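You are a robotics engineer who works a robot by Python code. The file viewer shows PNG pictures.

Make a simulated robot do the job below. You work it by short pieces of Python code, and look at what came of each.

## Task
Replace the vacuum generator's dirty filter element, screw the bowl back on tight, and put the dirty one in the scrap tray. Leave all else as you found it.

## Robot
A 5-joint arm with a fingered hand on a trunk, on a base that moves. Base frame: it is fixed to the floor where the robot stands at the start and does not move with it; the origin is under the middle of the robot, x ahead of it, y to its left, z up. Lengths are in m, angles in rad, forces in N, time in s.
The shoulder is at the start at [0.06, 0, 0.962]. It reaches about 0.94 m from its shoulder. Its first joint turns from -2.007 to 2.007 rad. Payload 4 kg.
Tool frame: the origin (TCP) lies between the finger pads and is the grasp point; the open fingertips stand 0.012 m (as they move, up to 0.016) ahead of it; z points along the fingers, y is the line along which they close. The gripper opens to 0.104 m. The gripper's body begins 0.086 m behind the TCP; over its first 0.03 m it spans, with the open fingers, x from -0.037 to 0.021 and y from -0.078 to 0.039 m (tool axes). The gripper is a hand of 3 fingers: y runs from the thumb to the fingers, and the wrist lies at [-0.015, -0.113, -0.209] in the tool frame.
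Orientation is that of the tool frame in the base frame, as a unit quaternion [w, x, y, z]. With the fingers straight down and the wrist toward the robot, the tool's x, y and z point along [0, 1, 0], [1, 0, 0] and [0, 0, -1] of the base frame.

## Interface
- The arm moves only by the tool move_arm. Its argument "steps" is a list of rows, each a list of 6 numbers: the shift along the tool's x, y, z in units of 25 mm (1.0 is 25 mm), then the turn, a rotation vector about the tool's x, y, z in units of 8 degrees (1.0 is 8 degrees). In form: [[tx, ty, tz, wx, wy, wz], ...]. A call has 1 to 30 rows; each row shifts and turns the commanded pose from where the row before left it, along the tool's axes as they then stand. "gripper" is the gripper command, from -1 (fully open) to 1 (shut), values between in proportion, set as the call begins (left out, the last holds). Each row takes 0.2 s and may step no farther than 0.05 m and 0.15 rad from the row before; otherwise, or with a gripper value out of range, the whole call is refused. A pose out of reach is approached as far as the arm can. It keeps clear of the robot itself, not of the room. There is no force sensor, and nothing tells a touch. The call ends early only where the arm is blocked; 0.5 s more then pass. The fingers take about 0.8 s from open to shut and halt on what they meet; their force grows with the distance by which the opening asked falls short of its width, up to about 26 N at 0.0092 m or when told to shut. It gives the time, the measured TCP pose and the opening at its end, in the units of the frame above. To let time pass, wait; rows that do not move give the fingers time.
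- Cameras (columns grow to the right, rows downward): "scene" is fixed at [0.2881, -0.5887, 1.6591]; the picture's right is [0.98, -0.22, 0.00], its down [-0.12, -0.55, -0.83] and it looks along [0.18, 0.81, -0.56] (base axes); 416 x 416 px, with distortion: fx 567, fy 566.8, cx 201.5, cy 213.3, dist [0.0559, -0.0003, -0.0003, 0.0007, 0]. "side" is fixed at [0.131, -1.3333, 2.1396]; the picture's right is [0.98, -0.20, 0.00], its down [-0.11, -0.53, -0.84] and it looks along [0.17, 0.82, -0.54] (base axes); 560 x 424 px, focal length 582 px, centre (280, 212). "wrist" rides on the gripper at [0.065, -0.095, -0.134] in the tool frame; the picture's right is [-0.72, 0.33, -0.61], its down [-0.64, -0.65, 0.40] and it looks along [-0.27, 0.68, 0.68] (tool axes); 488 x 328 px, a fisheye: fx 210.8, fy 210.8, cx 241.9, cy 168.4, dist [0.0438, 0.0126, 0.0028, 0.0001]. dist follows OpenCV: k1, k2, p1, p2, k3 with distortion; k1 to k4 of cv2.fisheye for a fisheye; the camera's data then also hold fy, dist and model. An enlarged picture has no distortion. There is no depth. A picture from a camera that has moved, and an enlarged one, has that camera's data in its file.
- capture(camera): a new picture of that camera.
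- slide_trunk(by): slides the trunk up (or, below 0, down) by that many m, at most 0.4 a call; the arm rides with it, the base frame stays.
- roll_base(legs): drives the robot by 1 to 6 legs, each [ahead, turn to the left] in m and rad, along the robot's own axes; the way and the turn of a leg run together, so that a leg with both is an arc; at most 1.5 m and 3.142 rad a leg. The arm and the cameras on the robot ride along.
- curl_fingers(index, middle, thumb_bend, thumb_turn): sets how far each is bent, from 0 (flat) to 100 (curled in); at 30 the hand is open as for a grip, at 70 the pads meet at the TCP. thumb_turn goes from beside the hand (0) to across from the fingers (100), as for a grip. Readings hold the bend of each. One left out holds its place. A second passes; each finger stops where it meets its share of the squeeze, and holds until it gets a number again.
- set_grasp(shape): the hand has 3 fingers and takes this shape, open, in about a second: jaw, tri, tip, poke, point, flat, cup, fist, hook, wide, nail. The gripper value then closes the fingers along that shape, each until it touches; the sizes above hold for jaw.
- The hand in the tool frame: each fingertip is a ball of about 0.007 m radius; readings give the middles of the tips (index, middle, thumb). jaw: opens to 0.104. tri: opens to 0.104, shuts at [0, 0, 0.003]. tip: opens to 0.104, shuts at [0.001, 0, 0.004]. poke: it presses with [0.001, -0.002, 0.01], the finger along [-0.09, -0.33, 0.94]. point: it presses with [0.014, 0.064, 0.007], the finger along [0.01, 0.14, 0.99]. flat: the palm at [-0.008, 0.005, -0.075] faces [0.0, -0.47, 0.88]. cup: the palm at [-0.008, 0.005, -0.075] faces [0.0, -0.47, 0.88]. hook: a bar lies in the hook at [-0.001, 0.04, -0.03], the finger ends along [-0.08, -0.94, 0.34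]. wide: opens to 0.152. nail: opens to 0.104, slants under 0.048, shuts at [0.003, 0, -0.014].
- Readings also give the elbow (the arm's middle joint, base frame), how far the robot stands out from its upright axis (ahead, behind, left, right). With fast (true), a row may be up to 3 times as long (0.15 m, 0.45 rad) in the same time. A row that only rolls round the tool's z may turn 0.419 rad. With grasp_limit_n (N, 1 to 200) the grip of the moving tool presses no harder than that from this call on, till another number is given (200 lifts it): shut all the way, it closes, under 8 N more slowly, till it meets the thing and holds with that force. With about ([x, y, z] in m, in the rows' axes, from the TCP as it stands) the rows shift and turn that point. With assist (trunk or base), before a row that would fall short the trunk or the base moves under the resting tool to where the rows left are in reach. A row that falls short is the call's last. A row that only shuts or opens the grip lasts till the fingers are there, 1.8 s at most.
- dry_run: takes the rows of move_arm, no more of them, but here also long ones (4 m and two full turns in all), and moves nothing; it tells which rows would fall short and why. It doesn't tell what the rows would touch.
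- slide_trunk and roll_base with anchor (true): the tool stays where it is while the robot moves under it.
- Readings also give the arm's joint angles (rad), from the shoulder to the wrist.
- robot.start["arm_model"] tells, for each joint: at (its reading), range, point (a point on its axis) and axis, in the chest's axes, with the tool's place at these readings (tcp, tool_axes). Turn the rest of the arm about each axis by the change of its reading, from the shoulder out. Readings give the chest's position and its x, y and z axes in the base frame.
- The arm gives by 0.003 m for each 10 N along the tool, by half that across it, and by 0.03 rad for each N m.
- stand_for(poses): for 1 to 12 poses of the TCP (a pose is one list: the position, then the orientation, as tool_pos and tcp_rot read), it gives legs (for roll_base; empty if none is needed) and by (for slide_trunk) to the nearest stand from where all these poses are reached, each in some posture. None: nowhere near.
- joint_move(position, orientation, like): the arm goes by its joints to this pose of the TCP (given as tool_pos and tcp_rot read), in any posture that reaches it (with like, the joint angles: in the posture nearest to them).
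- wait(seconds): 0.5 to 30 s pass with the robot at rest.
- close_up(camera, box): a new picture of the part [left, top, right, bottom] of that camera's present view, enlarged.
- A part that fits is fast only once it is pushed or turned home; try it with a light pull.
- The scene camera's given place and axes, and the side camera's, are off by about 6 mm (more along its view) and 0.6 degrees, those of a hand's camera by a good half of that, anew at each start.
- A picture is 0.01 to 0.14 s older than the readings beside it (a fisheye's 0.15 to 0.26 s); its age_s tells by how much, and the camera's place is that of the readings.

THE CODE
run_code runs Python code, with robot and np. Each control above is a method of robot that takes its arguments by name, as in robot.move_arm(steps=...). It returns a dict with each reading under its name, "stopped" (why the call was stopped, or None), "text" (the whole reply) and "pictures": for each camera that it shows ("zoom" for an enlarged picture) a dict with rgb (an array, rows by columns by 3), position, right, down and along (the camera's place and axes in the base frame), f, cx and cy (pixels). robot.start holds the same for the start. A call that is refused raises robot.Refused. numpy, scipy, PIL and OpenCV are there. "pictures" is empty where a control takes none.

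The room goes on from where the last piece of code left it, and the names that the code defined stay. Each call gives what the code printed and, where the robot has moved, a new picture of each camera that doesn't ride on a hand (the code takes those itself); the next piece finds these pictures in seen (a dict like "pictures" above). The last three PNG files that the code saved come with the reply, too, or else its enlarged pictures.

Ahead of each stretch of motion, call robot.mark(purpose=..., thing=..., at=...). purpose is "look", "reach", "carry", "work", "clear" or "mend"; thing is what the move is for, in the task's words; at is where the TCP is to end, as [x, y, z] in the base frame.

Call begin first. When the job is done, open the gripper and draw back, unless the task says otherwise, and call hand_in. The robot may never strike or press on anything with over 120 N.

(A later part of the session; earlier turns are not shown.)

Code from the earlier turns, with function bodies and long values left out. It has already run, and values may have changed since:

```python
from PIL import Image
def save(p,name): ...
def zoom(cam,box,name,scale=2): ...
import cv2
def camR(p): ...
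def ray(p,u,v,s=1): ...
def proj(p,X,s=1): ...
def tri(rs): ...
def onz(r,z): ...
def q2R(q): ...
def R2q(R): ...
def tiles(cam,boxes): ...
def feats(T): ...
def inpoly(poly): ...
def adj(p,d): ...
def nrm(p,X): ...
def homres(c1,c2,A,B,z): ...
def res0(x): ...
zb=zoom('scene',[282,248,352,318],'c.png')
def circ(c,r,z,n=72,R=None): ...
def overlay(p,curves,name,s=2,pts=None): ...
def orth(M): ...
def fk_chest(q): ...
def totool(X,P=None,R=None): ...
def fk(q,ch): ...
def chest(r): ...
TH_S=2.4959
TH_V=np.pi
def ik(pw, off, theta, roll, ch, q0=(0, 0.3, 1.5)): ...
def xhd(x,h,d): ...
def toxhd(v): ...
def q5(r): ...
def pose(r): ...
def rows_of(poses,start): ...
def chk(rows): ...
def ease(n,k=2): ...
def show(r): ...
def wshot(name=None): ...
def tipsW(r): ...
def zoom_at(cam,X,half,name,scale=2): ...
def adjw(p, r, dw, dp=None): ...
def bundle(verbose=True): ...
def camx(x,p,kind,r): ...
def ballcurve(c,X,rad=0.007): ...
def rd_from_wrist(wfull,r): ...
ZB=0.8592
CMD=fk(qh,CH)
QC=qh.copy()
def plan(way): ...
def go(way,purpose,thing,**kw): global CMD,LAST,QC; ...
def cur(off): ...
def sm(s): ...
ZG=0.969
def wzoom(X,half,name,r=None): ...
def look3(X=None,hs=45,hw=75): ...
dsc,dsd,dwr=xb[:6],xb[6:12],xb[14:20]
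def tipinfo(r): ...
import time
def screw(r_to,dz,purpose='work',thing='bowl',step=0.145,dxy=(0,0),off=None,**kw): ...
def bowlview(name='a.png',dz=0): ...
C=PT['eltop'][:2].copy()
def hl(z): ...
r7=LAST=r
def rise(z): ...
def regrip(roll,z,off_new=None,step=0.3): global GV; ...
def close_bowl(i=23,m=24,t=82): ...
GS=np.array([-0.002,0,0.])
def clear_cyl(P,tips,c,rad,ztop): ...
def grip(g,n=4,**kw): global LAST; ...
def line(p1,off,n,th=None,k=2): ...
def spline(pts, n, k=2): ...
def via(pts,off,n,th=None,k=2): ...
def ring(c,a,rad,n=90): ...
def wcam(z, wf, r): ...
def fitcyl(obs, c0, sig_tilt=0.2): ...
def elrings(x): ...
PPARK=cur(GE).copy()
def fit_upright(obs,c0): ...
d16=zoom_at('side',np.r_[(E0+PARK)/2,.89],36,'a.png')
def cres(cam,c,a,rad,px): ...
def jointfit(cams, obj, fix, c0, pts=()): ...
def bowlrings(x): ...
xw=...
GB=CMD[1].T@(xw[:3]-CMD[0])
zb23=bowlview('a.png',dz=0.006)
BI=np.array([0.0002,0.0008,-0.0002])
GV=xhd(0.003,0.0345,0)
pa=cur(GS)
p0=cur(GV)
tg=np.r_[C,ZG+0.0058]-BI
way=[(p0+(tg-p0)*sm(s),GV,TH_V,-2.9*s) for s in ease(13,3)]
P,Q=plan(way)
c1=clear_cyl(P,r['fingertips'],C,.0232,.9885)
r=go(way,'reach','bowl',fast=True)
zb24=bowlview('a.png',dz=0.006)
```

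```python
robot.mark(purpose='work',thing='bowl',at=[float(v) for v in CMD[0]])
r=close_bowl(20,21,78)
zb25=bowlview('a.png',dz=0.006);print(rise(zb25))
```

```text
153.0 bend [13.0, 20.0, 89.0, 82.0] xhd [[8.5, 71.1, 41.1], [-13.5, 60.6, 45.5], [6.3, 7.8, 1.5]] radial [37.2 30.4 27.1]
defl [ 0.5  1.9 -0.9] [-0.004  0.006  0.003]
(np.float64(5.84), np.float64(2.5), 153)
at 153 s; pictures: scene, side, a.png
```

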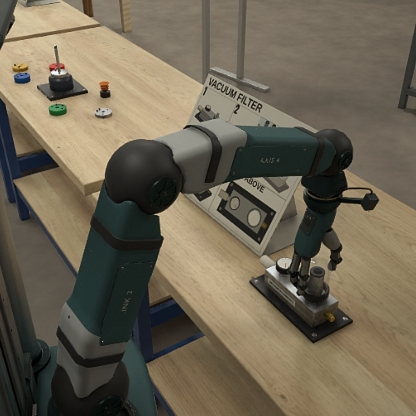

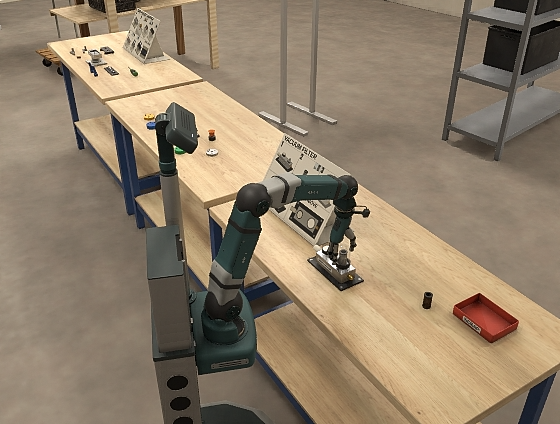

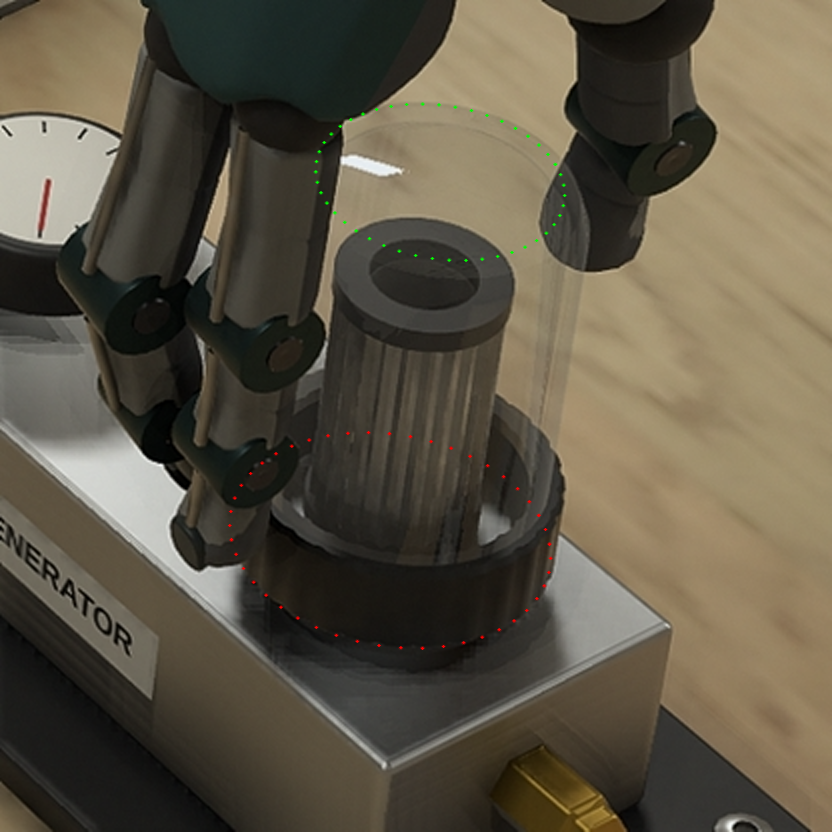

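```python
r=screw(0.0,-0.002);tipinfo(r);time.sleep(0.15)
zb26=bowlview('a.png',dz=0.005);print(rise(zb26))
```

```text
Traceback (most recent call last):
  File "code65", line 2, in <module>
    r=screw(0.0,-0.002);tipinfo(r);time.sleep(0.15)
  File "code25", line 7, in screw
    return go([(p0+np.array([dxy[0],dxy[1],dz])*s,off,TH_V,r0+(r_to-r0)*s) for s in ease(n)],purpose,thing,**kw)
  File "code19", line 15, in go
    assert c[1]<0.05*lim and c[2]<0.1495*lim,c
           ^^^^^^^^^^^^^^^^^^^^^^^^^^^^^^^^^
AssertionError: (21, np.float64(0.00521475255055935), np.float64(0.1506983016000747))
at 153 s; pictures: none, as the robot has not moved
```

```python
r=screw(0.0,-0.002,step=0.139);tipinfo(r);time.sleep(0.15)
zb26=bowlview('a.png',dz=0.005);print(rise(zb26))
```

```text
t 157.9 (22, np.float64(0.004967330818901318), np.float64(0.14353563229410993)) err mm [2.6 1.8 1. ] rot [ 0.002 -0.003  0.002] q [-0.339  0.222  1.667  1.25   0.   ] dq [-0.005  0.002 -0.006  0.001  0.   ] gap 0.0642 [15.0, 20.0, 80.0, 89.0]
157.9 bend [15.0, 20.0, 80.0, 89.0] xhd [[-0.9, 68.3, 40.8], [-12.9, 60.6, 46.8], [22.2, 3.8, -0.1]] radial [33.9 30.1 36.7]
(np.float64(5.34), np.float64(1.1), 162)
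at 158 s; pictures: scene, side, a.png
```

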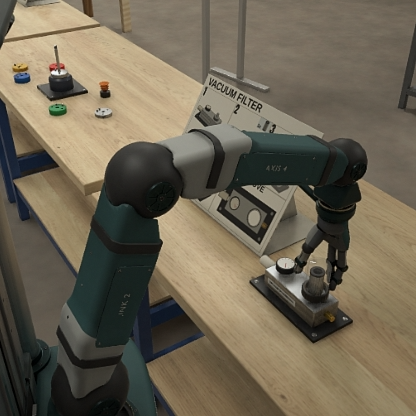

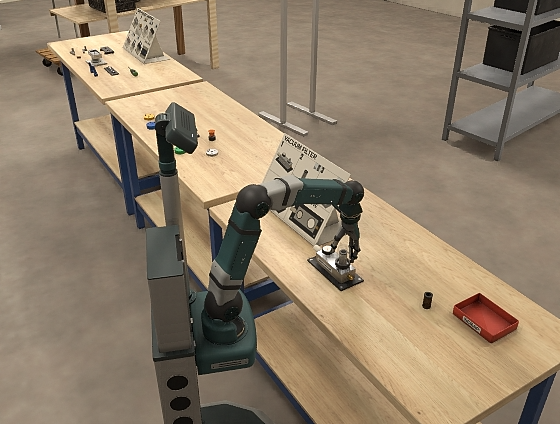

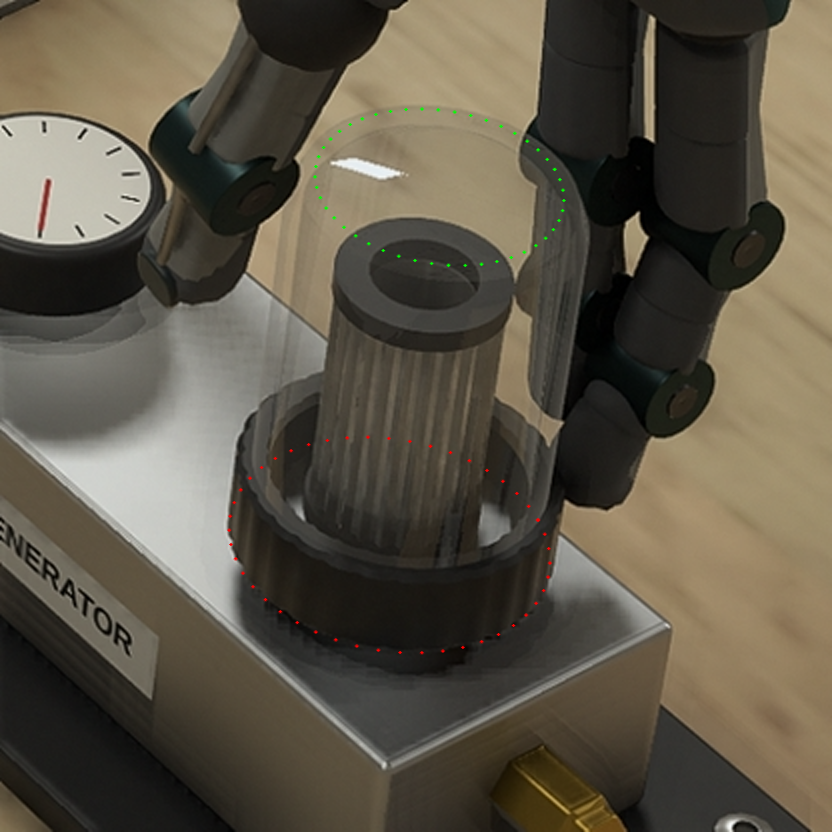

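```python
robot.mark(purpose='mend',thing='bowl',at=[float(v) for v in CMD[0]])
r=robot.curl_fingers(thumb_bend=71,thumb_turn=100);tipinfo(r)
for i in range(3):
    if abs(toxhd(r['fingertips'])[2,0])<0.005: break
    r=robot.wait(seconds=0.5);tipinfo(r)
assert abs(toxhd(r['fingertips'])[2,0])<0.005
r=close_bowl()
tp=toxhd(r['fingertips']);assert abs(tp[2,0])<0.012
r=screw(2.9,-0.0005,step=0.139);tipinfo(r);time.sleep(0.15)
zb27=bowlview('a.png',dz=0.0045);print(rise(zb27))
```

```text
159.2 bend [20.0, 22.0, 72.0, 97.0] xhd [[2.8, 58.6, 40.8], [-15.6, 56.8, 46.7], [7.5, -7.4, -2.0]] radial [24.1 28.4 42.2]
159.7 bend [17.0, 19.0, 74.0, 100.0] xhd [[12.8, 64.3, 40.7], [-9.3, 62.9, 45.9], [0.2, -7.1, -1.1]] radial [31.7 30.6 41.6]
161.6 bend [20.0, 22.0, 85.0, 83.0] xhd [[2.1, 59.8, 40.6], [-15.9, 57.0, 44.8], [10.1, 4.9, 0.6]] radial [25.3 28.8 30.7]
defl [ 1.6  2.8 -0.1] [ 0.005 -0.018  0.012]
t 166.2 (22, np.float64(0.0047610887794270525), np.float64(0.13759067246458248)) err mm [ 0.7 -1.7 -1.6] rot [-0.009  0.023  0.018] q [-0.41   0.216  1.679  1.271  2.882] dq [ 0.001  0.012 -0.017  0.029 -0.018] gap 0.0516 [19.0, 22.0, 95.0, 80.0]
166.2 bend [19.0, 22.0, 95.0, 80.0] xhd [[3.0, 59.5, 40.0], [-15.3, 58.3, 45.2], [12.5, 7.0, 0.5]] radial [25.  29.4 29.4]
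None
at 166 s; pictures: scene, side, a.png
```

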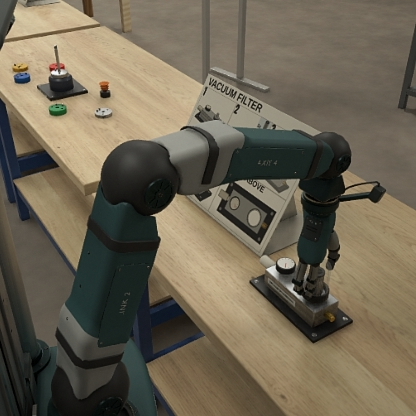

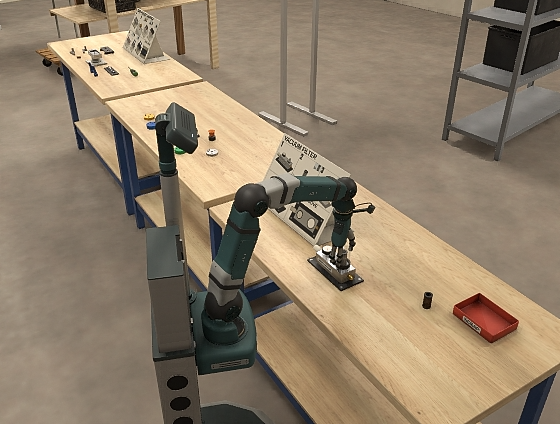

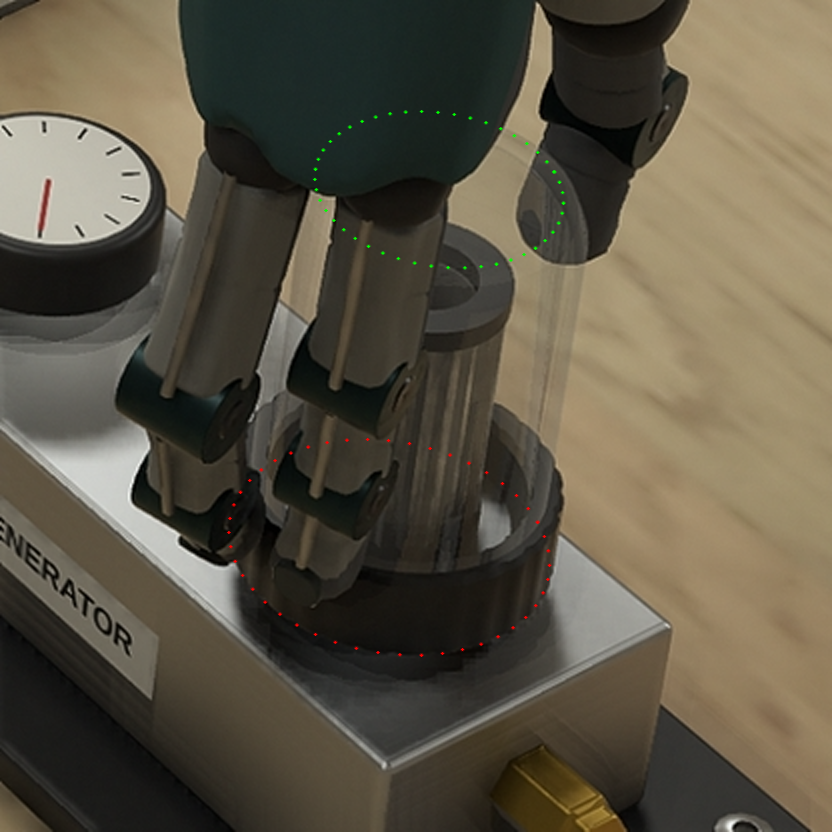

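```python
def settle_thumb(r):
    for i in range(3):
        if abs(toxhd(r['fingertips'])[2,0])<0.005: return r
        r=robot.wait(seconds=0.5);tipinfo(r)
    raise RuntimeError('thumb aside')
GV=xhd(0.003,0.033,0)
r=settle_thumb(regrip(-2.9,ZG+0.0045))
print('before',rise(bowlview('a.png',dz=0.0045)))
r=close_bowl()
r=screw(0.3,-0.001,step=0.139);tipinfo(r);time.sleep(0.15)
z_=bowlview('a.png',dz=0.0035);print('half',rise(z_))
r=screw(2.9,-0.0008,step=0.139);tipinfo(r);time.sleep(0.15)
z_=bowlview('b.png',dz=0.0027)
```

```text
167.5 bend [9.0, 12.0, 81.0, 93.0] xhd [[9.2, 76.4, 41.7], [-11.9, 75.4, 49.5], [14.4, -17.4, -6.6]] radial [42.5 43.2 53.4]
t 172.3 (22, np.float64(0.009879573754830008), np.float64(0.3013109910030996)) err mm [-0.9  2.6  0.3] rot [ 0.001 -0.003  0.   ] q [-0.419  0.222  1.669  1.248 -2.897] dq [-0.007 -0.001  0.002 -0.004  0.003] gap 0.0962 [9.0, 12.0, 79.0, 92.0]
172.3 bend [9.0, 12.0, 79.0, 92.0] xhd [[9.2, 76.4, 41.7], [-10.9, 75.2, 49.8], [13.9, -21.0, -9.4]] radial [42.5 42.7 56.7]
172.8 bend [9.0, 12.0, 79.0, 92.0] xhd [[9.2, 76.4, 41.7], [-10.9, 75.2, 49.8], [13.9, -21.0, -9.4]] radial [42.5 42.7 56.7]
173.3 bend [9.0, 12.0, 79.0, 92.0] xhd [[9.2, 76.4, 41.7], [-10.9, 75.2, 49.8], [13.9, -21.0, -9.4]] radial [42.5 42.7 56.7]
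173.8 bend [9.0, 12.0, 79.0, 92.0] xhd [[9.2, 76.4, 41.7], [-10.9, 75.2, 49.8], [13.9, -21.0, -9.4]] radial [42.5 42.7 56.7]
Traceback (most recent call last):
  File "code68", line 8, in <module>
    r=settle_thumb(regrip(-2.9,ZG+0.0045))
  File "code68", line 6, in settle_thumb
    raise RuntimeError('thumb aside')
RuntimeError: thumb aside
at 174 s; pictures: scene, side
```

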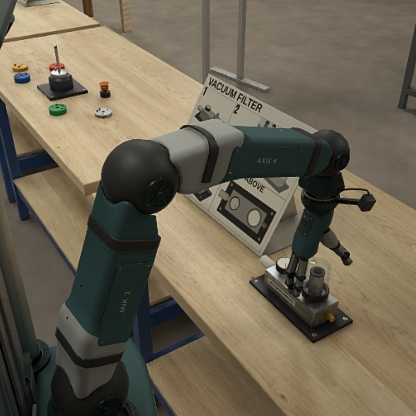

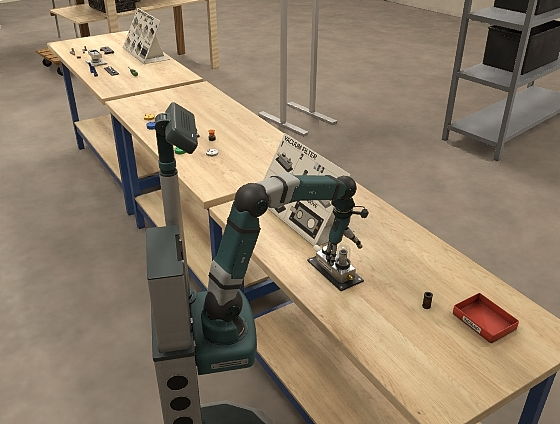

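```python
def settle_thumb(r):
    for i in range(3):
        if abs(toxhd(r['fingertips'])[2,0])<0.005: return r
        r=robot.curl_fingers(thumb_turn=100);tipinfo(r)
    raise RuntimeError('thumb aside')
r=settle_thumb(LAST)
print('before',rise(bowlview('a.png',dz=0.0045)))
r=close_bowl()
assert abs(toxhd(r['fingertips'])[2,0])<0.014
r=screw(0.3,-0.001,step=0.139);tipinfo(r);time.sleep(0.15)
z_=bowlview('a.png',dz=0.0035);print('half',rise(z_))
r=screw(2.9,-0.0008,step=0.139);tipinfo(r);time.sleep(0.15)
z_=bowlview('b.png',dz=0.0027)
```

```text
175.0 bend [9.0, 12.0, 32.0, 100.0] xhd [[9.2, 76.4, 41.7], [-10.9, 75.2, 49.8], [-3.2, -19.6, -7.2]] radial [42.5 42.7 54.4]
before (np.float64(4.33), np.float64(1.0), 163)
176.8 bend [20.0, 22.0, 82.0, 100.0] xhd [[8.6, 58.8, 40.9], [-10.0, 56.3, 45.4], [3.3, 4.8, 2.1]] radial [25.2 24.9 29.7]
defl [-1.3  3.8  0.4] [-0.008  0.015 -0.007]
t 182.2 (25, np.float64(0.004589972527477625), np.float64(0.13862391013010636)) err mm [-0.2 -2.6  1. ] rot [ 0.006 -0.017 -0.012] q [-0.332  0.192  1.703  1.227  0.304] dq [ 0.002 -0.017  0.015 -0.017  0.004] gap 0.0517 [20.0, 21.0, 82.0, 100.0]
182.2 bend [20.0, 21.0, 82.0, 100.0] xhd [[9.1, 59.0, 40.0], [-10.1, 57.7, 46.5], [0.3, 4.8, 2.9]] radial [25.5 26.2 29.7]
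half (np.float64(2.74), np.float64(7.0), 86)
t 186.6 (20, np.float64(0.004476411062287324), np.float64(0.13518894718842114)) err mm [-2.   1.6  1.1] rot [-0.005  0.011 -0.001] q [-0.417  0.204  1.691  1.258  2.906] dq [-0.007  0.004 -0.012  0.019  0.006] gap 0.0535 [20.0, 21.0, 77.0, 100.0]
186.6 bend [20.0, 21.0, 77.0, 100.0] xhd [[10.1, 59.4, 40.9], [-10.9, 57.1, 45.8], [2.9, 4.1, 0.2]] radial [26.2 26.1 30.4]
at 187 s; pictures: scene, side, a.png, b.png
```

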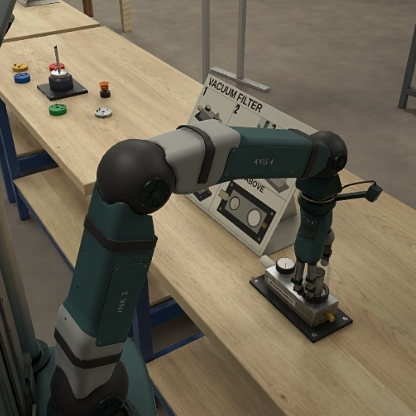

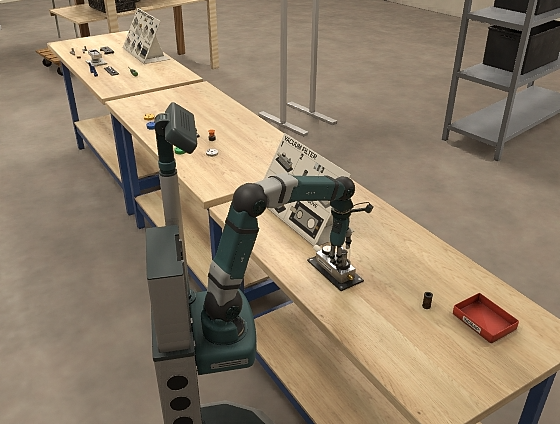

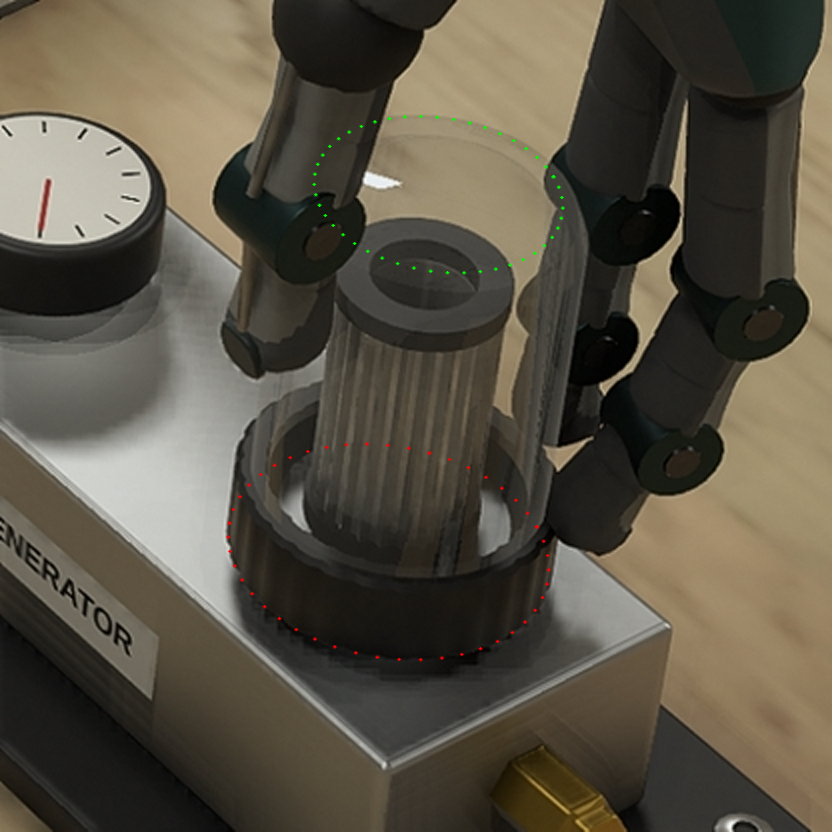

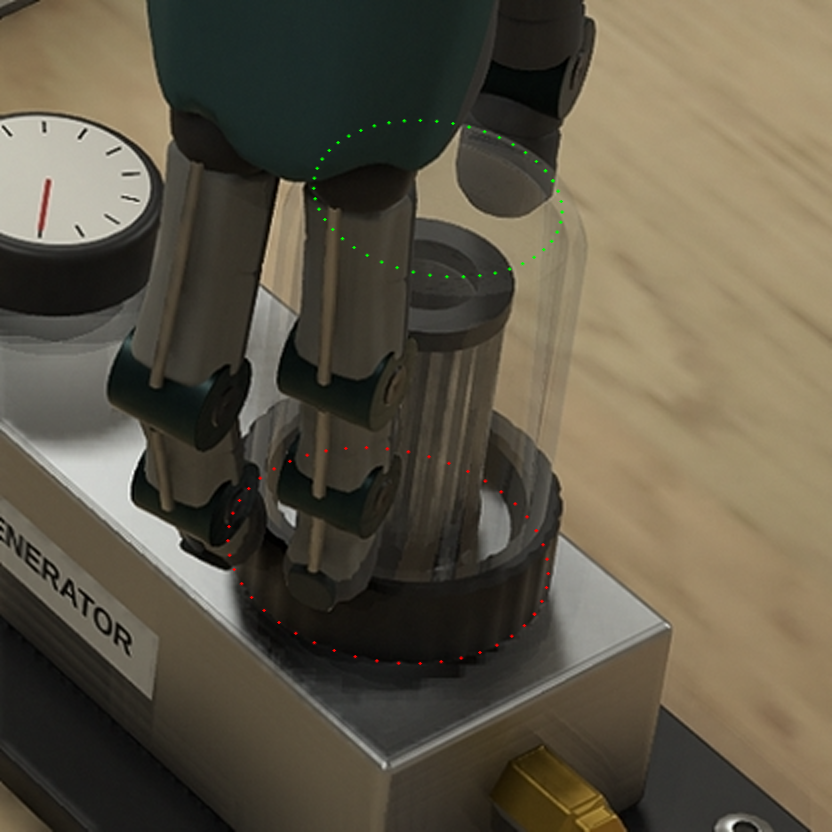

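```python
r=settle_thumb(regrip(-2.9,ZG+0.0026))
print('before',rise(bowlview('a.png',dz=0.0026)))
r=close_bowl()
assert abs(toxhd(r['fingertips'])[2,0])<0.014
r=screw(2.9,-0.0018,step=0.139);tipinfo(r);time.sleep(0.15)
z_=bowlview('b.png',dz=0.0008)
```

```text
187.9 bend [9.0, 12.0, 77.0, 100.0] xhd [[9.4, 76.0, 41.7], [-12.3, 74.6, 48.9], [0.4, -8.1, -2.4]] radial [42.2 42.5 42.6]
t 192.8 (22, np.float64(0.009948365898027967), np.float64(0.3013666893039545)) err mm [-1.1  1.8  1.2] rot [ 0.001 -0.001  0.005] q [-0.417  0.222  1.67   1.248 -2.902] dq [-0.005 -0.003 -0.001  0.002 -0.002] gap 0.0766 [10.0, 12.0, 76.0, 100.0]
192.8 bend [10.0, 12.0, 76.0, 100.0] xhd [[9.5, 75.1, 41.8], [-12.3, 74.6, 48.9], [-0.3, -5.2, -1.2]] radial [41.3 42.5 39.8]
before (np.float64(2.53), np.float64(0.6), 170)
194.5 bend [20.0, 24.0, 82.0, 99.0] xhd [[5.7, 60.3, 40.8], [-13.1, 53.3, 43.1], [6.8, 4.9, 2.7]] radial [26.1 24.1 30. ]
defl [-0.8  3.3  0.6] [-0.007  0.013 -0.002]
t 203.8 (43, np.float64(0.004753270025625995), np.float64(0.14356417086873452)) err mm [-0.   2.2  0.9] rot [-0.001  0.01  -0.001] q [-0.417  0.206  1.695  1.25   2.906] dq [-0.007  0.005 -0.011  0.016  0.006] gap 0.0527 [19.0, 20.0, 81.0, 100.0]
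203.8 bend [19.0, 20.0, 81.0, 100.0] xhd [[9.5, 60.1, 40.8], [-8.8, 60.2, 45.6], [-0.4, 6.9, 2.0]] radial [26.6 27.9 27.7]
at 204 s; pictures: scene, side, a.png, b.png
```

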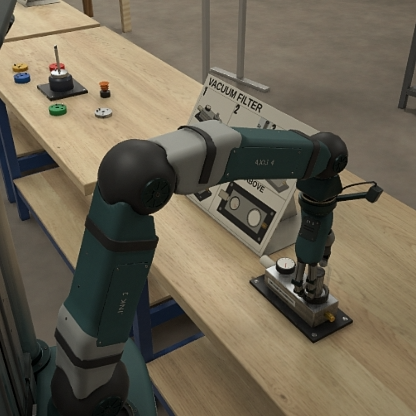

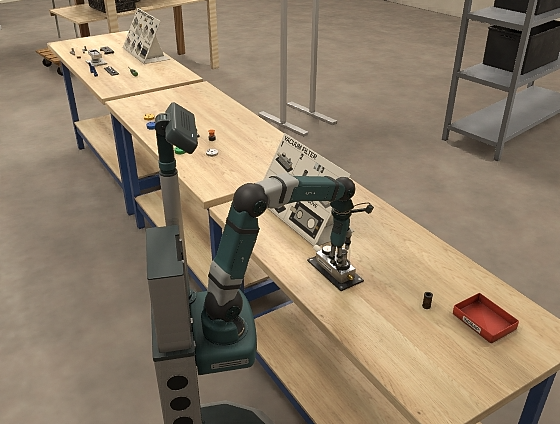

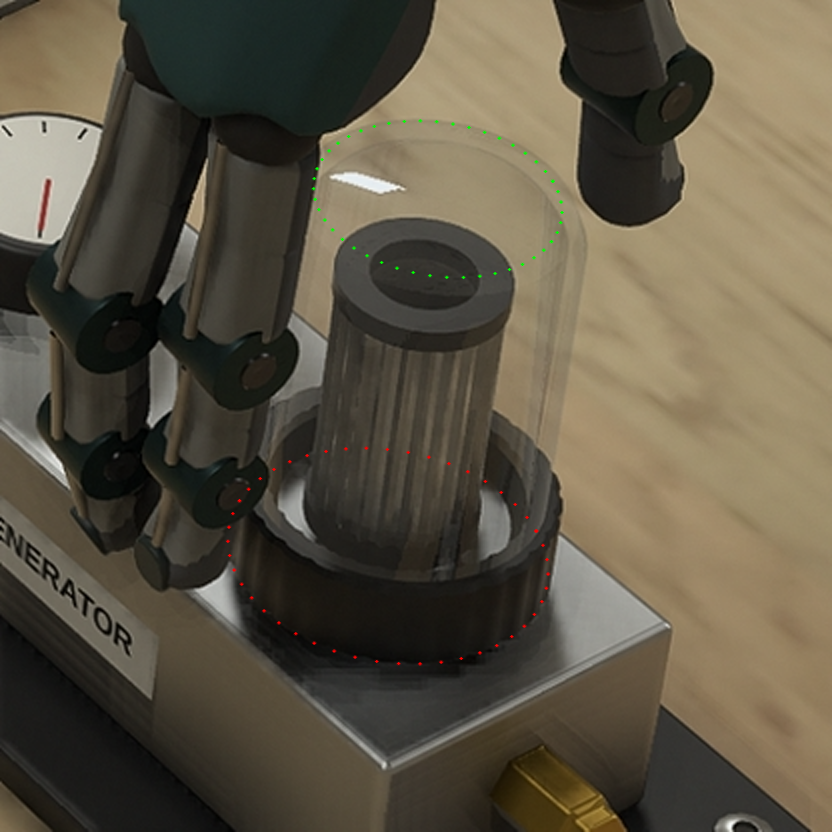

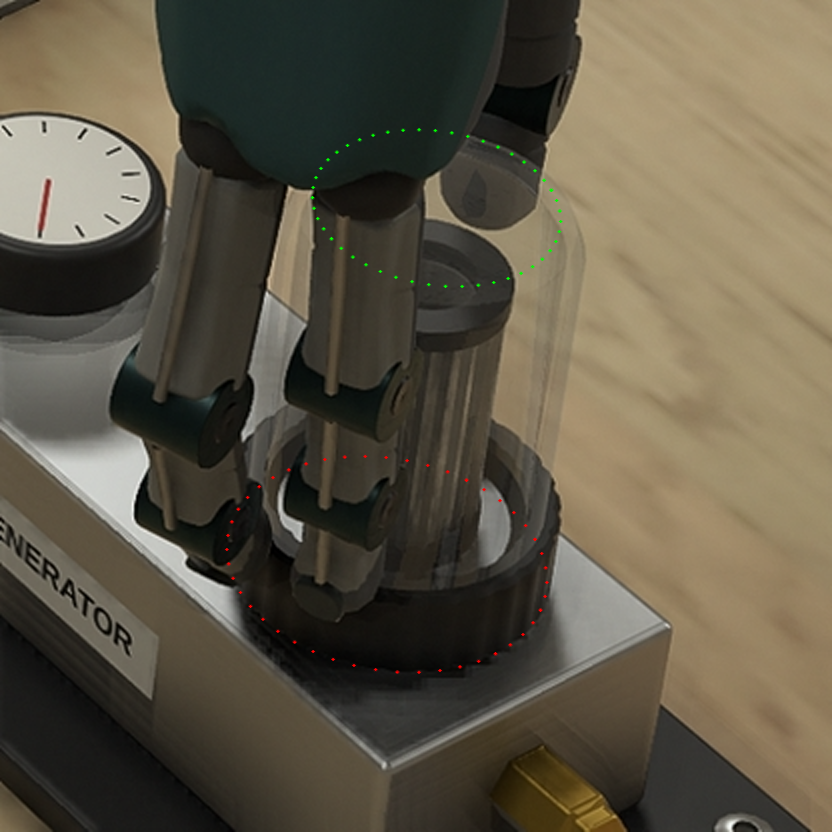

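```python
GV=xhd(0.002,0.034,0)
r=settle_thumb(regrip(-2.5,ZG+0.0005))
z28=bowlview('a.png',dz=0.0007);print('before',rise(z28))
r=close_bowl(30,32,86)
r=screw(-0.3,-0.0007,step=0.139);tipinfo(r);time.sleep(0.15)
z29=bowlview('b.png',dz=0.0);print(rise(z29))
```

```text
205.0 bend [8.0, 12.0, 81.0, 100.0] xhd [[10.7, 76.6, 40.6], [-11.3, 75.5, 49.9], [-1.2, -10.7, -3.4]] radial [43.  43.1 45.3]
t 209.7 (21, np.float64(0.010066421005811649), np.float64(0.29470634630446374)) err mm [-1.9  3.4  0.7] rot [ 0.001 -0.     0.   ] q [-0.414  0.241  1.651  1.248 -2.496] dq [-0.009 -0.006  0.004  0.     0.004] gap 0.0861 [9.0, 12.0, 78.0, 100.0]
209.7 bend [9.0, 12.0, 78.0, 100.0] xhd [[8.9, 76.2, 41.3], [-10.9, 75.3, 48.9], [-1.1, -13.7, -5.1]] radial [42.3 42.8 48.3]
before (np.float64(0.75), np.float64(-0.3), 166)
211.4 bend [22.0, 23.0, 83.0, 100.0] xhd [[7.6, 58.6, 40.2], [-11.9, 54.7, 44.9], [2.5, 2.4, 2.7]] radial [24.8 24.5 32.1]
defl [-3.5  3.5  0.6] [-0.004  0.007 -0.003]
t 215.2 (17, np.float64(0.0048536238901080355), np.float64(0.14262212747998135)) err mm [2.1 2.8 0.3] rot [ 0.004 -0.017 -0.   ] q [-0.346  0.23   1.667  1.225 -0.295] dq [-0.008 -0.009  0.007 -0.018  0.005] gap 0.0529 [22.0, 22.0, 83.0, 100.0]
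215.2 bend [22.0, 22.0, 83.0, 100.0] xhd [[7.1, 57.1, 40.5], [-11.4, 57.1, 45.9], [-6.2, 4.0, 1.4]] radial [23.2 26.3 31.6]
None
at 215 s; pictures: scene, side, a.png, b.png
```

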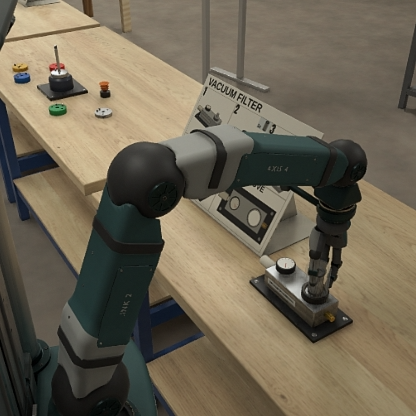

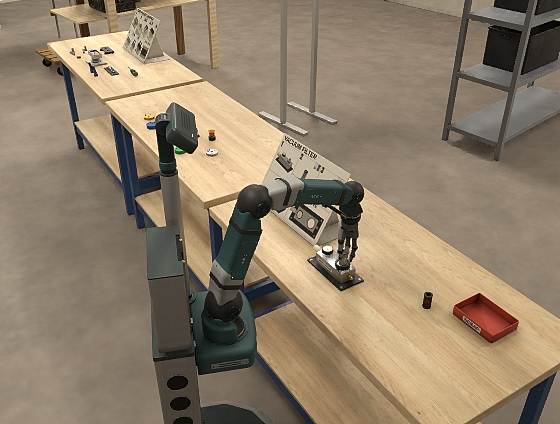

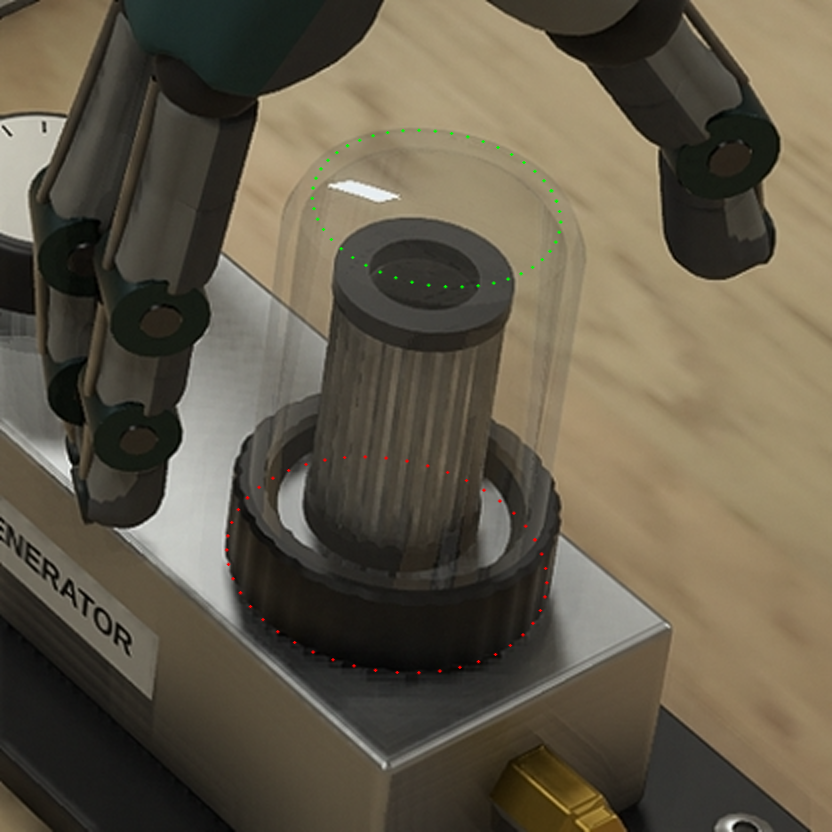

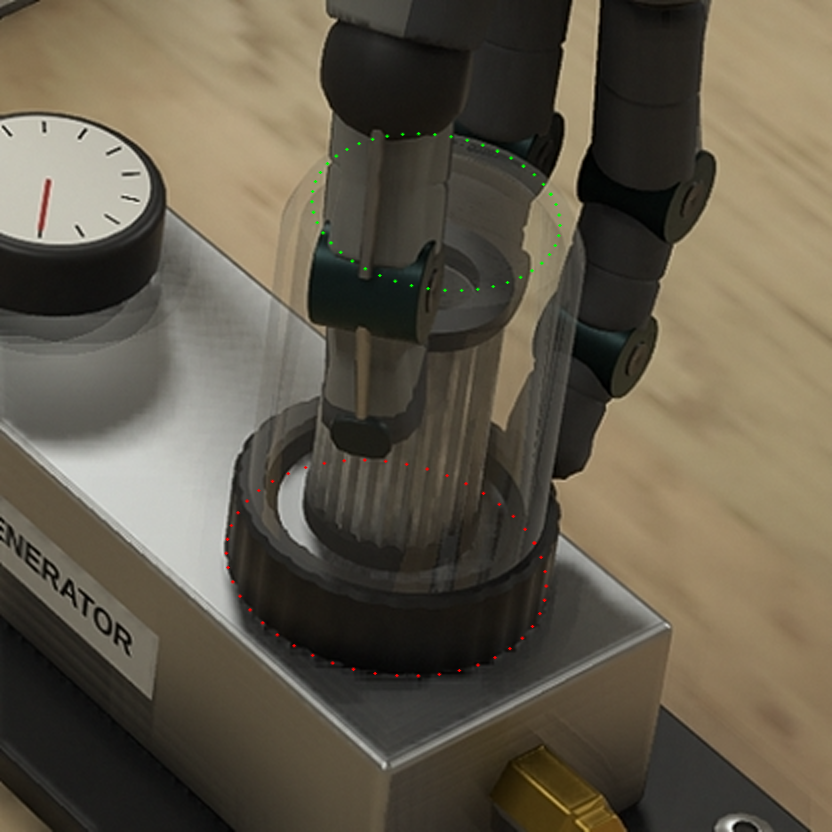

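```python
from scipy.ndimage import map_coordinates
def unwrap(z,dz=0,a0=195,a1=325,zs_=np.linspace(.9105,.9195,10)):
    c=adj(z,dsc);az=np.radians(np.arange(a0,a1,0.25));g=z['rgb'].astype(float).mean(2);rows=[]
    for h in zs_:
        u=proj(c,np.c_[C[0]+.0255*np.cos(az),C[1]+.0255*np.sin(az),np.full(len(az),h+dz)]);rows.append(map_coordinates(g,[u[:,1],u[:,0]],order=1))
    return az,np.array(rows)
def knurl(z,dz=0,N=None):
    az,I=unwrap(z,dz);s=I.mean(0);s=s-np.polyval(np.polyfit(az,s,5),az);w=np.hanning(len(s))
    Ns=np.arange(20,70) if N is None else [N];F=np.array([(s*w*np.exp(-1j*n*az)).sum() for n in Ns]);i=abs(F).argmax()
    return Ns[i],round(float(np.degrees(-np.angle(F[i]))/Ns[i]),2),round(float(abs(F[i])),1)
def topedge(z):
    # height of the collar's front upper inner edge, by brightness step, in mm against the first picture
    c=adj(z,dsc);az=np.radians(np.arange(235,290,0.5));g=z['rgb'].astype(float).mean(2);hs=np.arange(.918,.930,.0001);pr=[]
    for h in hs:
        u=proj(c,np.c_[C[0]+.0255*np.cos(az),C[1]+.0255*np.sin(az),np.full(len(az),h)]);pr.append(map_coordinates(g,[u[:,1],u[:,0]],order=1).mean())
    return hs,np.array(pr)
print(knurl(zb),knurl(z28,.0007),knurl(z29))
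ZK=[z29]
for i in range(2):
    r=screw(QC[4]+0.39,0,step=0.1);tipinfo(r);time.sleep(0.1)
    z_=bowlview('ab'[i]+'.png');ZK.append(z_);print(knurl(z_),rise(z_))
```

```text
(np.int64(25), -6.85, 222.3) (np.int64(25), -4.54, 195.0) (np.int64(25), 6.36, 208.8)
t 216.5 (5, np.float64(0.0033535847551910644), np.float64(0.09850446214502392)) err mm [1.6 2.4 0.2] rot [ 0.007 -0.022  0.008] q [-0.34   0.209  1.693  1.215  0.084] dq [-0.004 -0.011  0.008 -0.022 -0.006] gap 0.0529 [23.0, 21.0, 83.0, 100.0]
216.5 bend [23.0, 21.0, 83.0, 100.0] xhd [[10.1, 56.0, 39.8], [-6.6, 58.2, 45.7], [-10.4, 4.8, 0.6]] radial [23.  25.2 32.2]
(np.int64(25), -3.62, 206.3) None
t 217.9 (5, np.float64(0.003305778853867686), np.float64(0.0970991454007527)) err mm [2.8 1.4 2. ] rot [ 0.011 -0.029  0.006] q [-0.342  0.187  1.717  1.208  0.475] dq [-0.003 -0.015  0.008 -0.023 -0.005] gap 0.0521 [22.0, 22.0, 83.0, 100.0]
217.9 bend [22.0, 22.0, 83.0, 100.0] xhd [[10.1, 56.0, 39.8], [-4.8, 56.5, 44.6], [-5.2, 2.8, 1.3]] radial [23.  23.1 32.5]
(np.int64(25), -3.51, 207.3) (np.float64(-0.09), np.float64(1.3), 151)
at 218 s; pictures: scene, side, a.png, b.png
```

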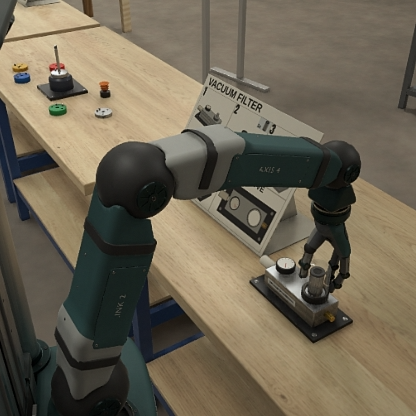

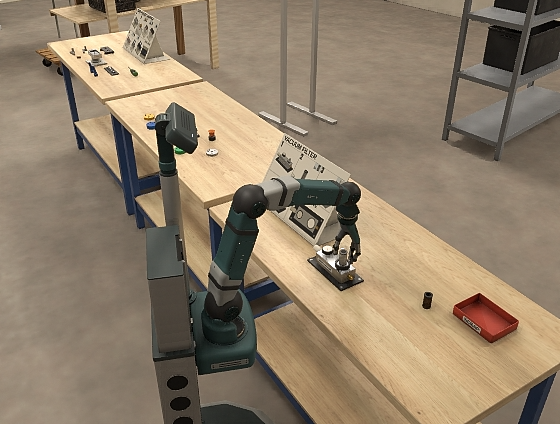

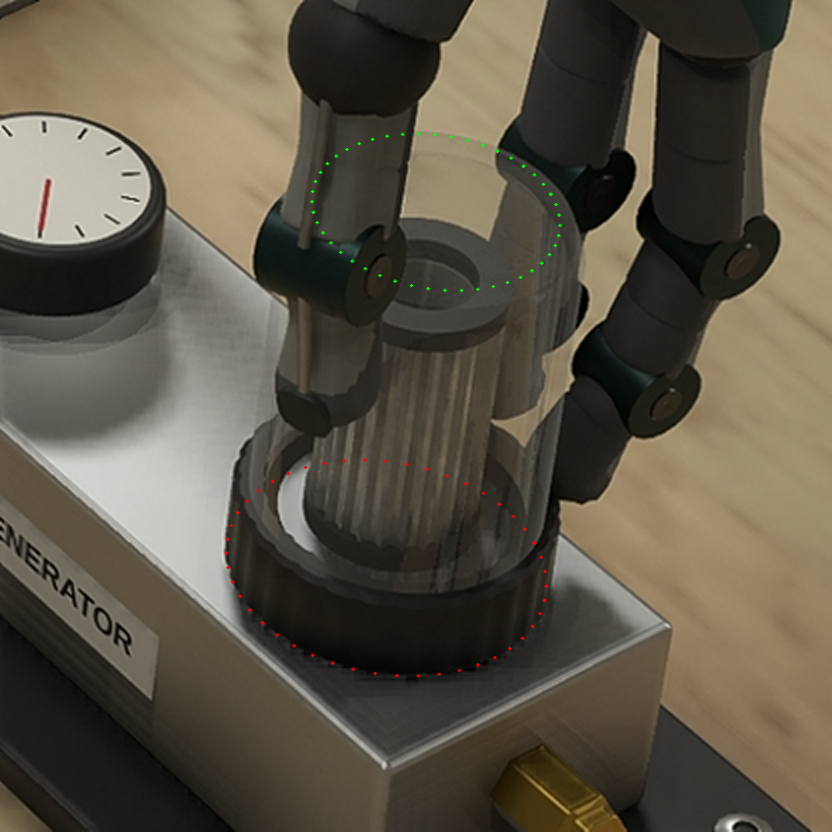

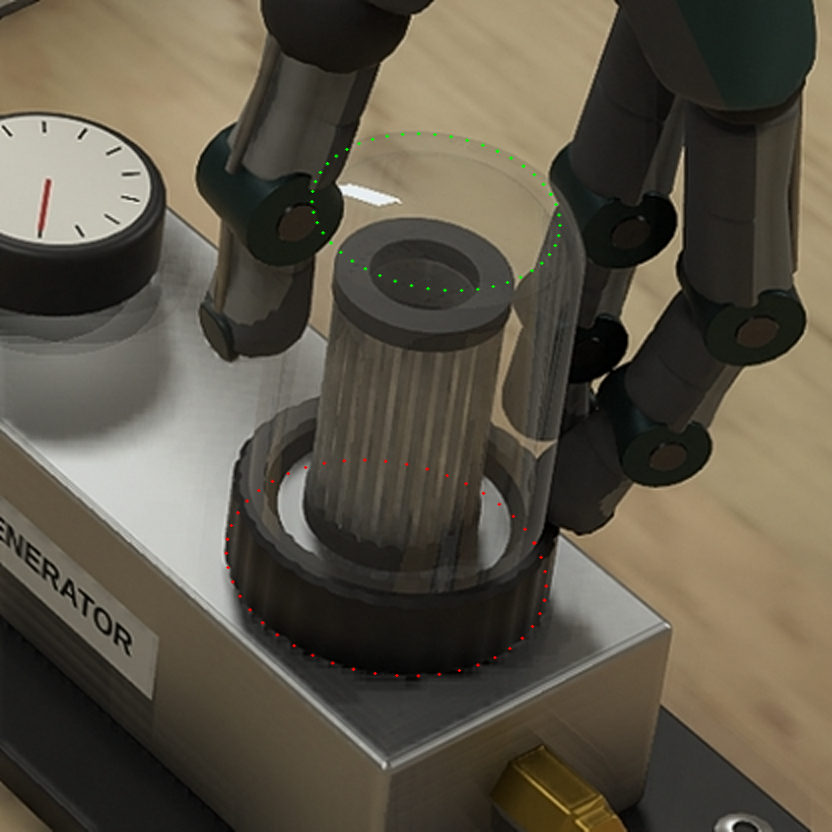

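```python
def shift_vs(z,ref,a0,a1,rad,h0,h1):
    c=adj(z,dsc);az=np.radians(np.arange(a0,a1,0.25));hs=np.arange(h0,h1,.00005)
    def prof(zz,dz):
        g=zz['rgb'].astype(float).mean(2);out=[]
        for h in hs:
            u=proj(c,np.c_[C[0]+rad*np.cos(az),C[1]+rad*np.sin(az),np.full(len(az),h+dz)]);out.append(map_coordinates(g,[u[:,1],u[:,0]],order=1).mean())
        out=np.array(out);return (out-out.mean())/out.std()
    a=prof(ref,0);ds=np.arange(-.0005,.001,.00002);e=[((prof(z,d)-a)**2).mean() for d in ds];return round(ds[int(np.argmin(e))]*1000,2)
for nm,z_ in [('z28',z28),('z29',z29),('k1',ZK[1]),('k2',ZK[2])]:
    print(nm,'collar top front',shift_vs(z_,zb,225,275,.0255,.921,.9275),'collar foot',shift_vs(z_,zb,175,205,.0255,.905,.9115),shift_vs(z_,zb,285,315,.0255,.905,.9115),'top',shift_vs(z_,zb,45,85,.019,.9805,.9855))
rows_=[]
for z_,dz in [(zb,0),(z28,.0007),(z29,0),(ZK[1],0),(ZK[2],0)]:
    az,I=unwrap(z_,dz,170,330,np.linspace(.927,.906,50));rows_.append(np.clip((I-10)*3.5,0,255));rows_.append(np.full((4,I.shape[1]),255))
Image.fromarray(cv2.resize(np.vstack(rows_).astype(np.uint8),None,fx=1.6,fy=3)).save('a.png')
```

```text
z28 collar top front 0.66 collar foot 0.48 0.52 top 0.7
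z29 collar top front 0.06 collar foot 0.1 0.04 top 0.98
k1 collar top front -0.02 collar foot -0.1 -0.22 top 0.04
k2 collar top front 0.0 collar foot -0.1 -0.12 top 0.02
at 218 s; pictures: a.png
```

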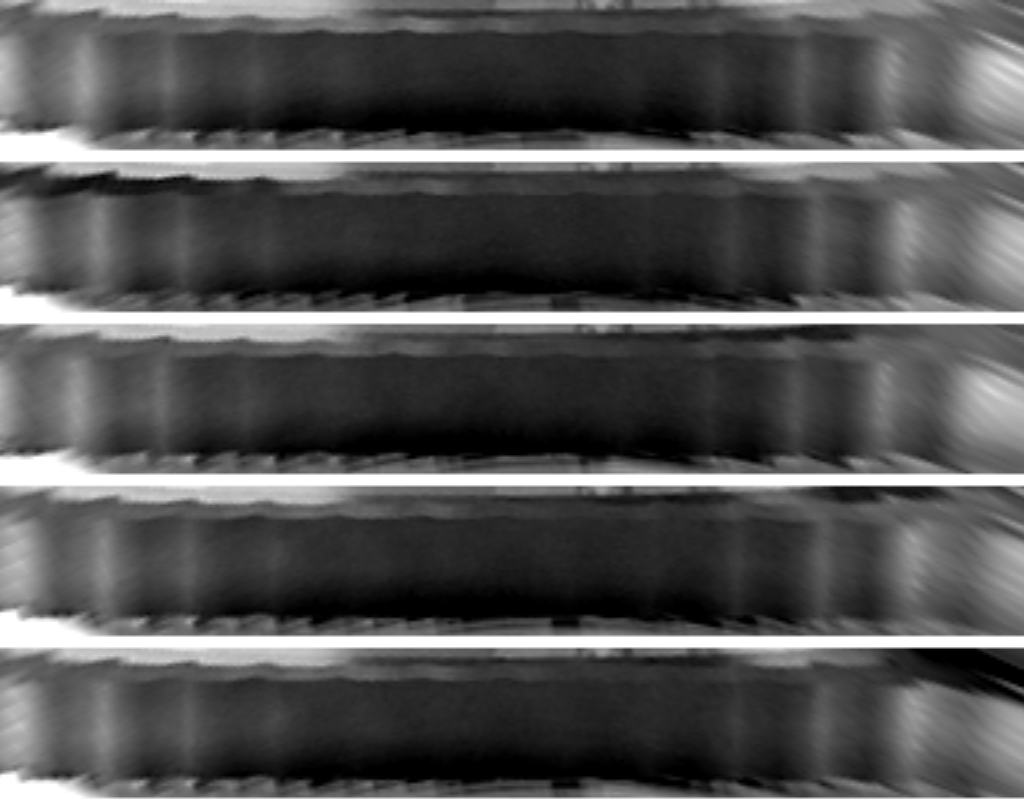

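```python
robot.mark(purpose='clear',thing='bowl',at=[float(v) for v in CMD[0]])
r=robot.curl_fingers(index=10,middle=12,thumb_bend=71,thumb_turn=100);tipinfo(r)
tp=toxhd(r['fingertips']);assert (np.hypot(tp[:,0]-.002,tp[:,1]-.034)>0.034).all()
p0=cur(GV);r0=QC[4]
r=go([(p0+np.array([0,0,1.05-p0[2]])*s,GV,TH_V,r0*(1-s)) for s in ease(5,2)],'clear','bowl')
dpk=adj(d16,dsd);pk=onz(ray(dpk,549,501,2),ZB+.049)[:2];print(pk,PPARK)
GE2=np.array([-0.0028,-0.001,0.])
pa=cur(GV);tgt=np.r_[pk,ZB+0.034]-np.array([0.0003,0.0012,0])
pts_=spline([pa,np.r_[tgt[:2]-[0.01,-0.01],1.01],np.r_[tgt[:2],0.96],tgt],17)
way=[(p,GV+(GE2-GV)*sm((i+1)/11),TH_V+(TH_S-TH_V)*sm((i+1)/11),0) for i,p in enumerate(pts_)]
P,Q=plan(way);jt=[[.0055,.040,.004],[-.011,.040,.004],[0,-.042,.003]]
c1=clear_cyl(P,jt,C,.0232,.9825);c2=clear_cyl(P,jt,pk,.0138,.9086);print(c1,c2);assert c1.min()>10 and c2.min()>10
r=go(way,'reach','dirty filter element',gripper=-0.25);time.sleep(0.3);r30=r
wz30,w30=wzoom(np.r_[pk,.885],65,'c.png');cw=wcam(wz30,w30,r30)
overlay(cw,[circ(pk,.0138,ZB),circ(pk,.0138,ZB+.049)],'c.png')
d30=zoom_at('side',np.r_[pk,.89],36,'a.png');overlay(adj(d30,dsd),[circ(pk,.0138,ZB),circ(pk,.0138,ZB+.049)],'a.png',pts=tipsW(r))
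print(totool(np.r_[pk,ZB],*pose(r)))
```

```text
219.2 bend [12.0, 12.0, 78.0, 100.0] xhd [[9.0, 71.4, 41.5], [-10.3, 74.6, 48.4], [-0.9, -13.5, -4.0]] radial [37.5 42.  48.1]
t 220.7 (5, np.float64(0.020655840743794104), np.float64(0.11981781130801704)) err mm [-0.9  2.2  0. ] rot [ 0.001 -0.    -0.001] q [-0.344  0.194  1.487  1.457  0.005] dq [-0.008 -0.002  0.    -0.002  0.005] gap 0.0822 [9.0, 12.0, 79.0, 100.0]
[ 0.8944 -0.0304] [ 0.8942 -0.0315  0.8931]
[ 31.  30.  43.  67.  80.  92. 110. 131. 154. 178. 201. 222. 233. 237. 239. 239. 239.] [281. 256. 230. 204. 179. 156. 135. 119. 106.  98.  93.  83.  65.  44.  26.  20.  20.]
t 224.6 (17, np.float64(0.02787864509049384), np.float64(0.09423438595516197)) err mm [-1.6  0.8  1.4] rot [-0.     0.003  0.005] q [ 0.065  0.548  1.496  0.454 -0.002] dq [-0.002 -0.004  0.002  0.004 -0.002] gap 0.0655 [45.0, 45.0, 45.0, 99.0]
[-0.0023  0.0009  0.0354]
at 225 s; pictures: scene, side, c.png, a.png
```

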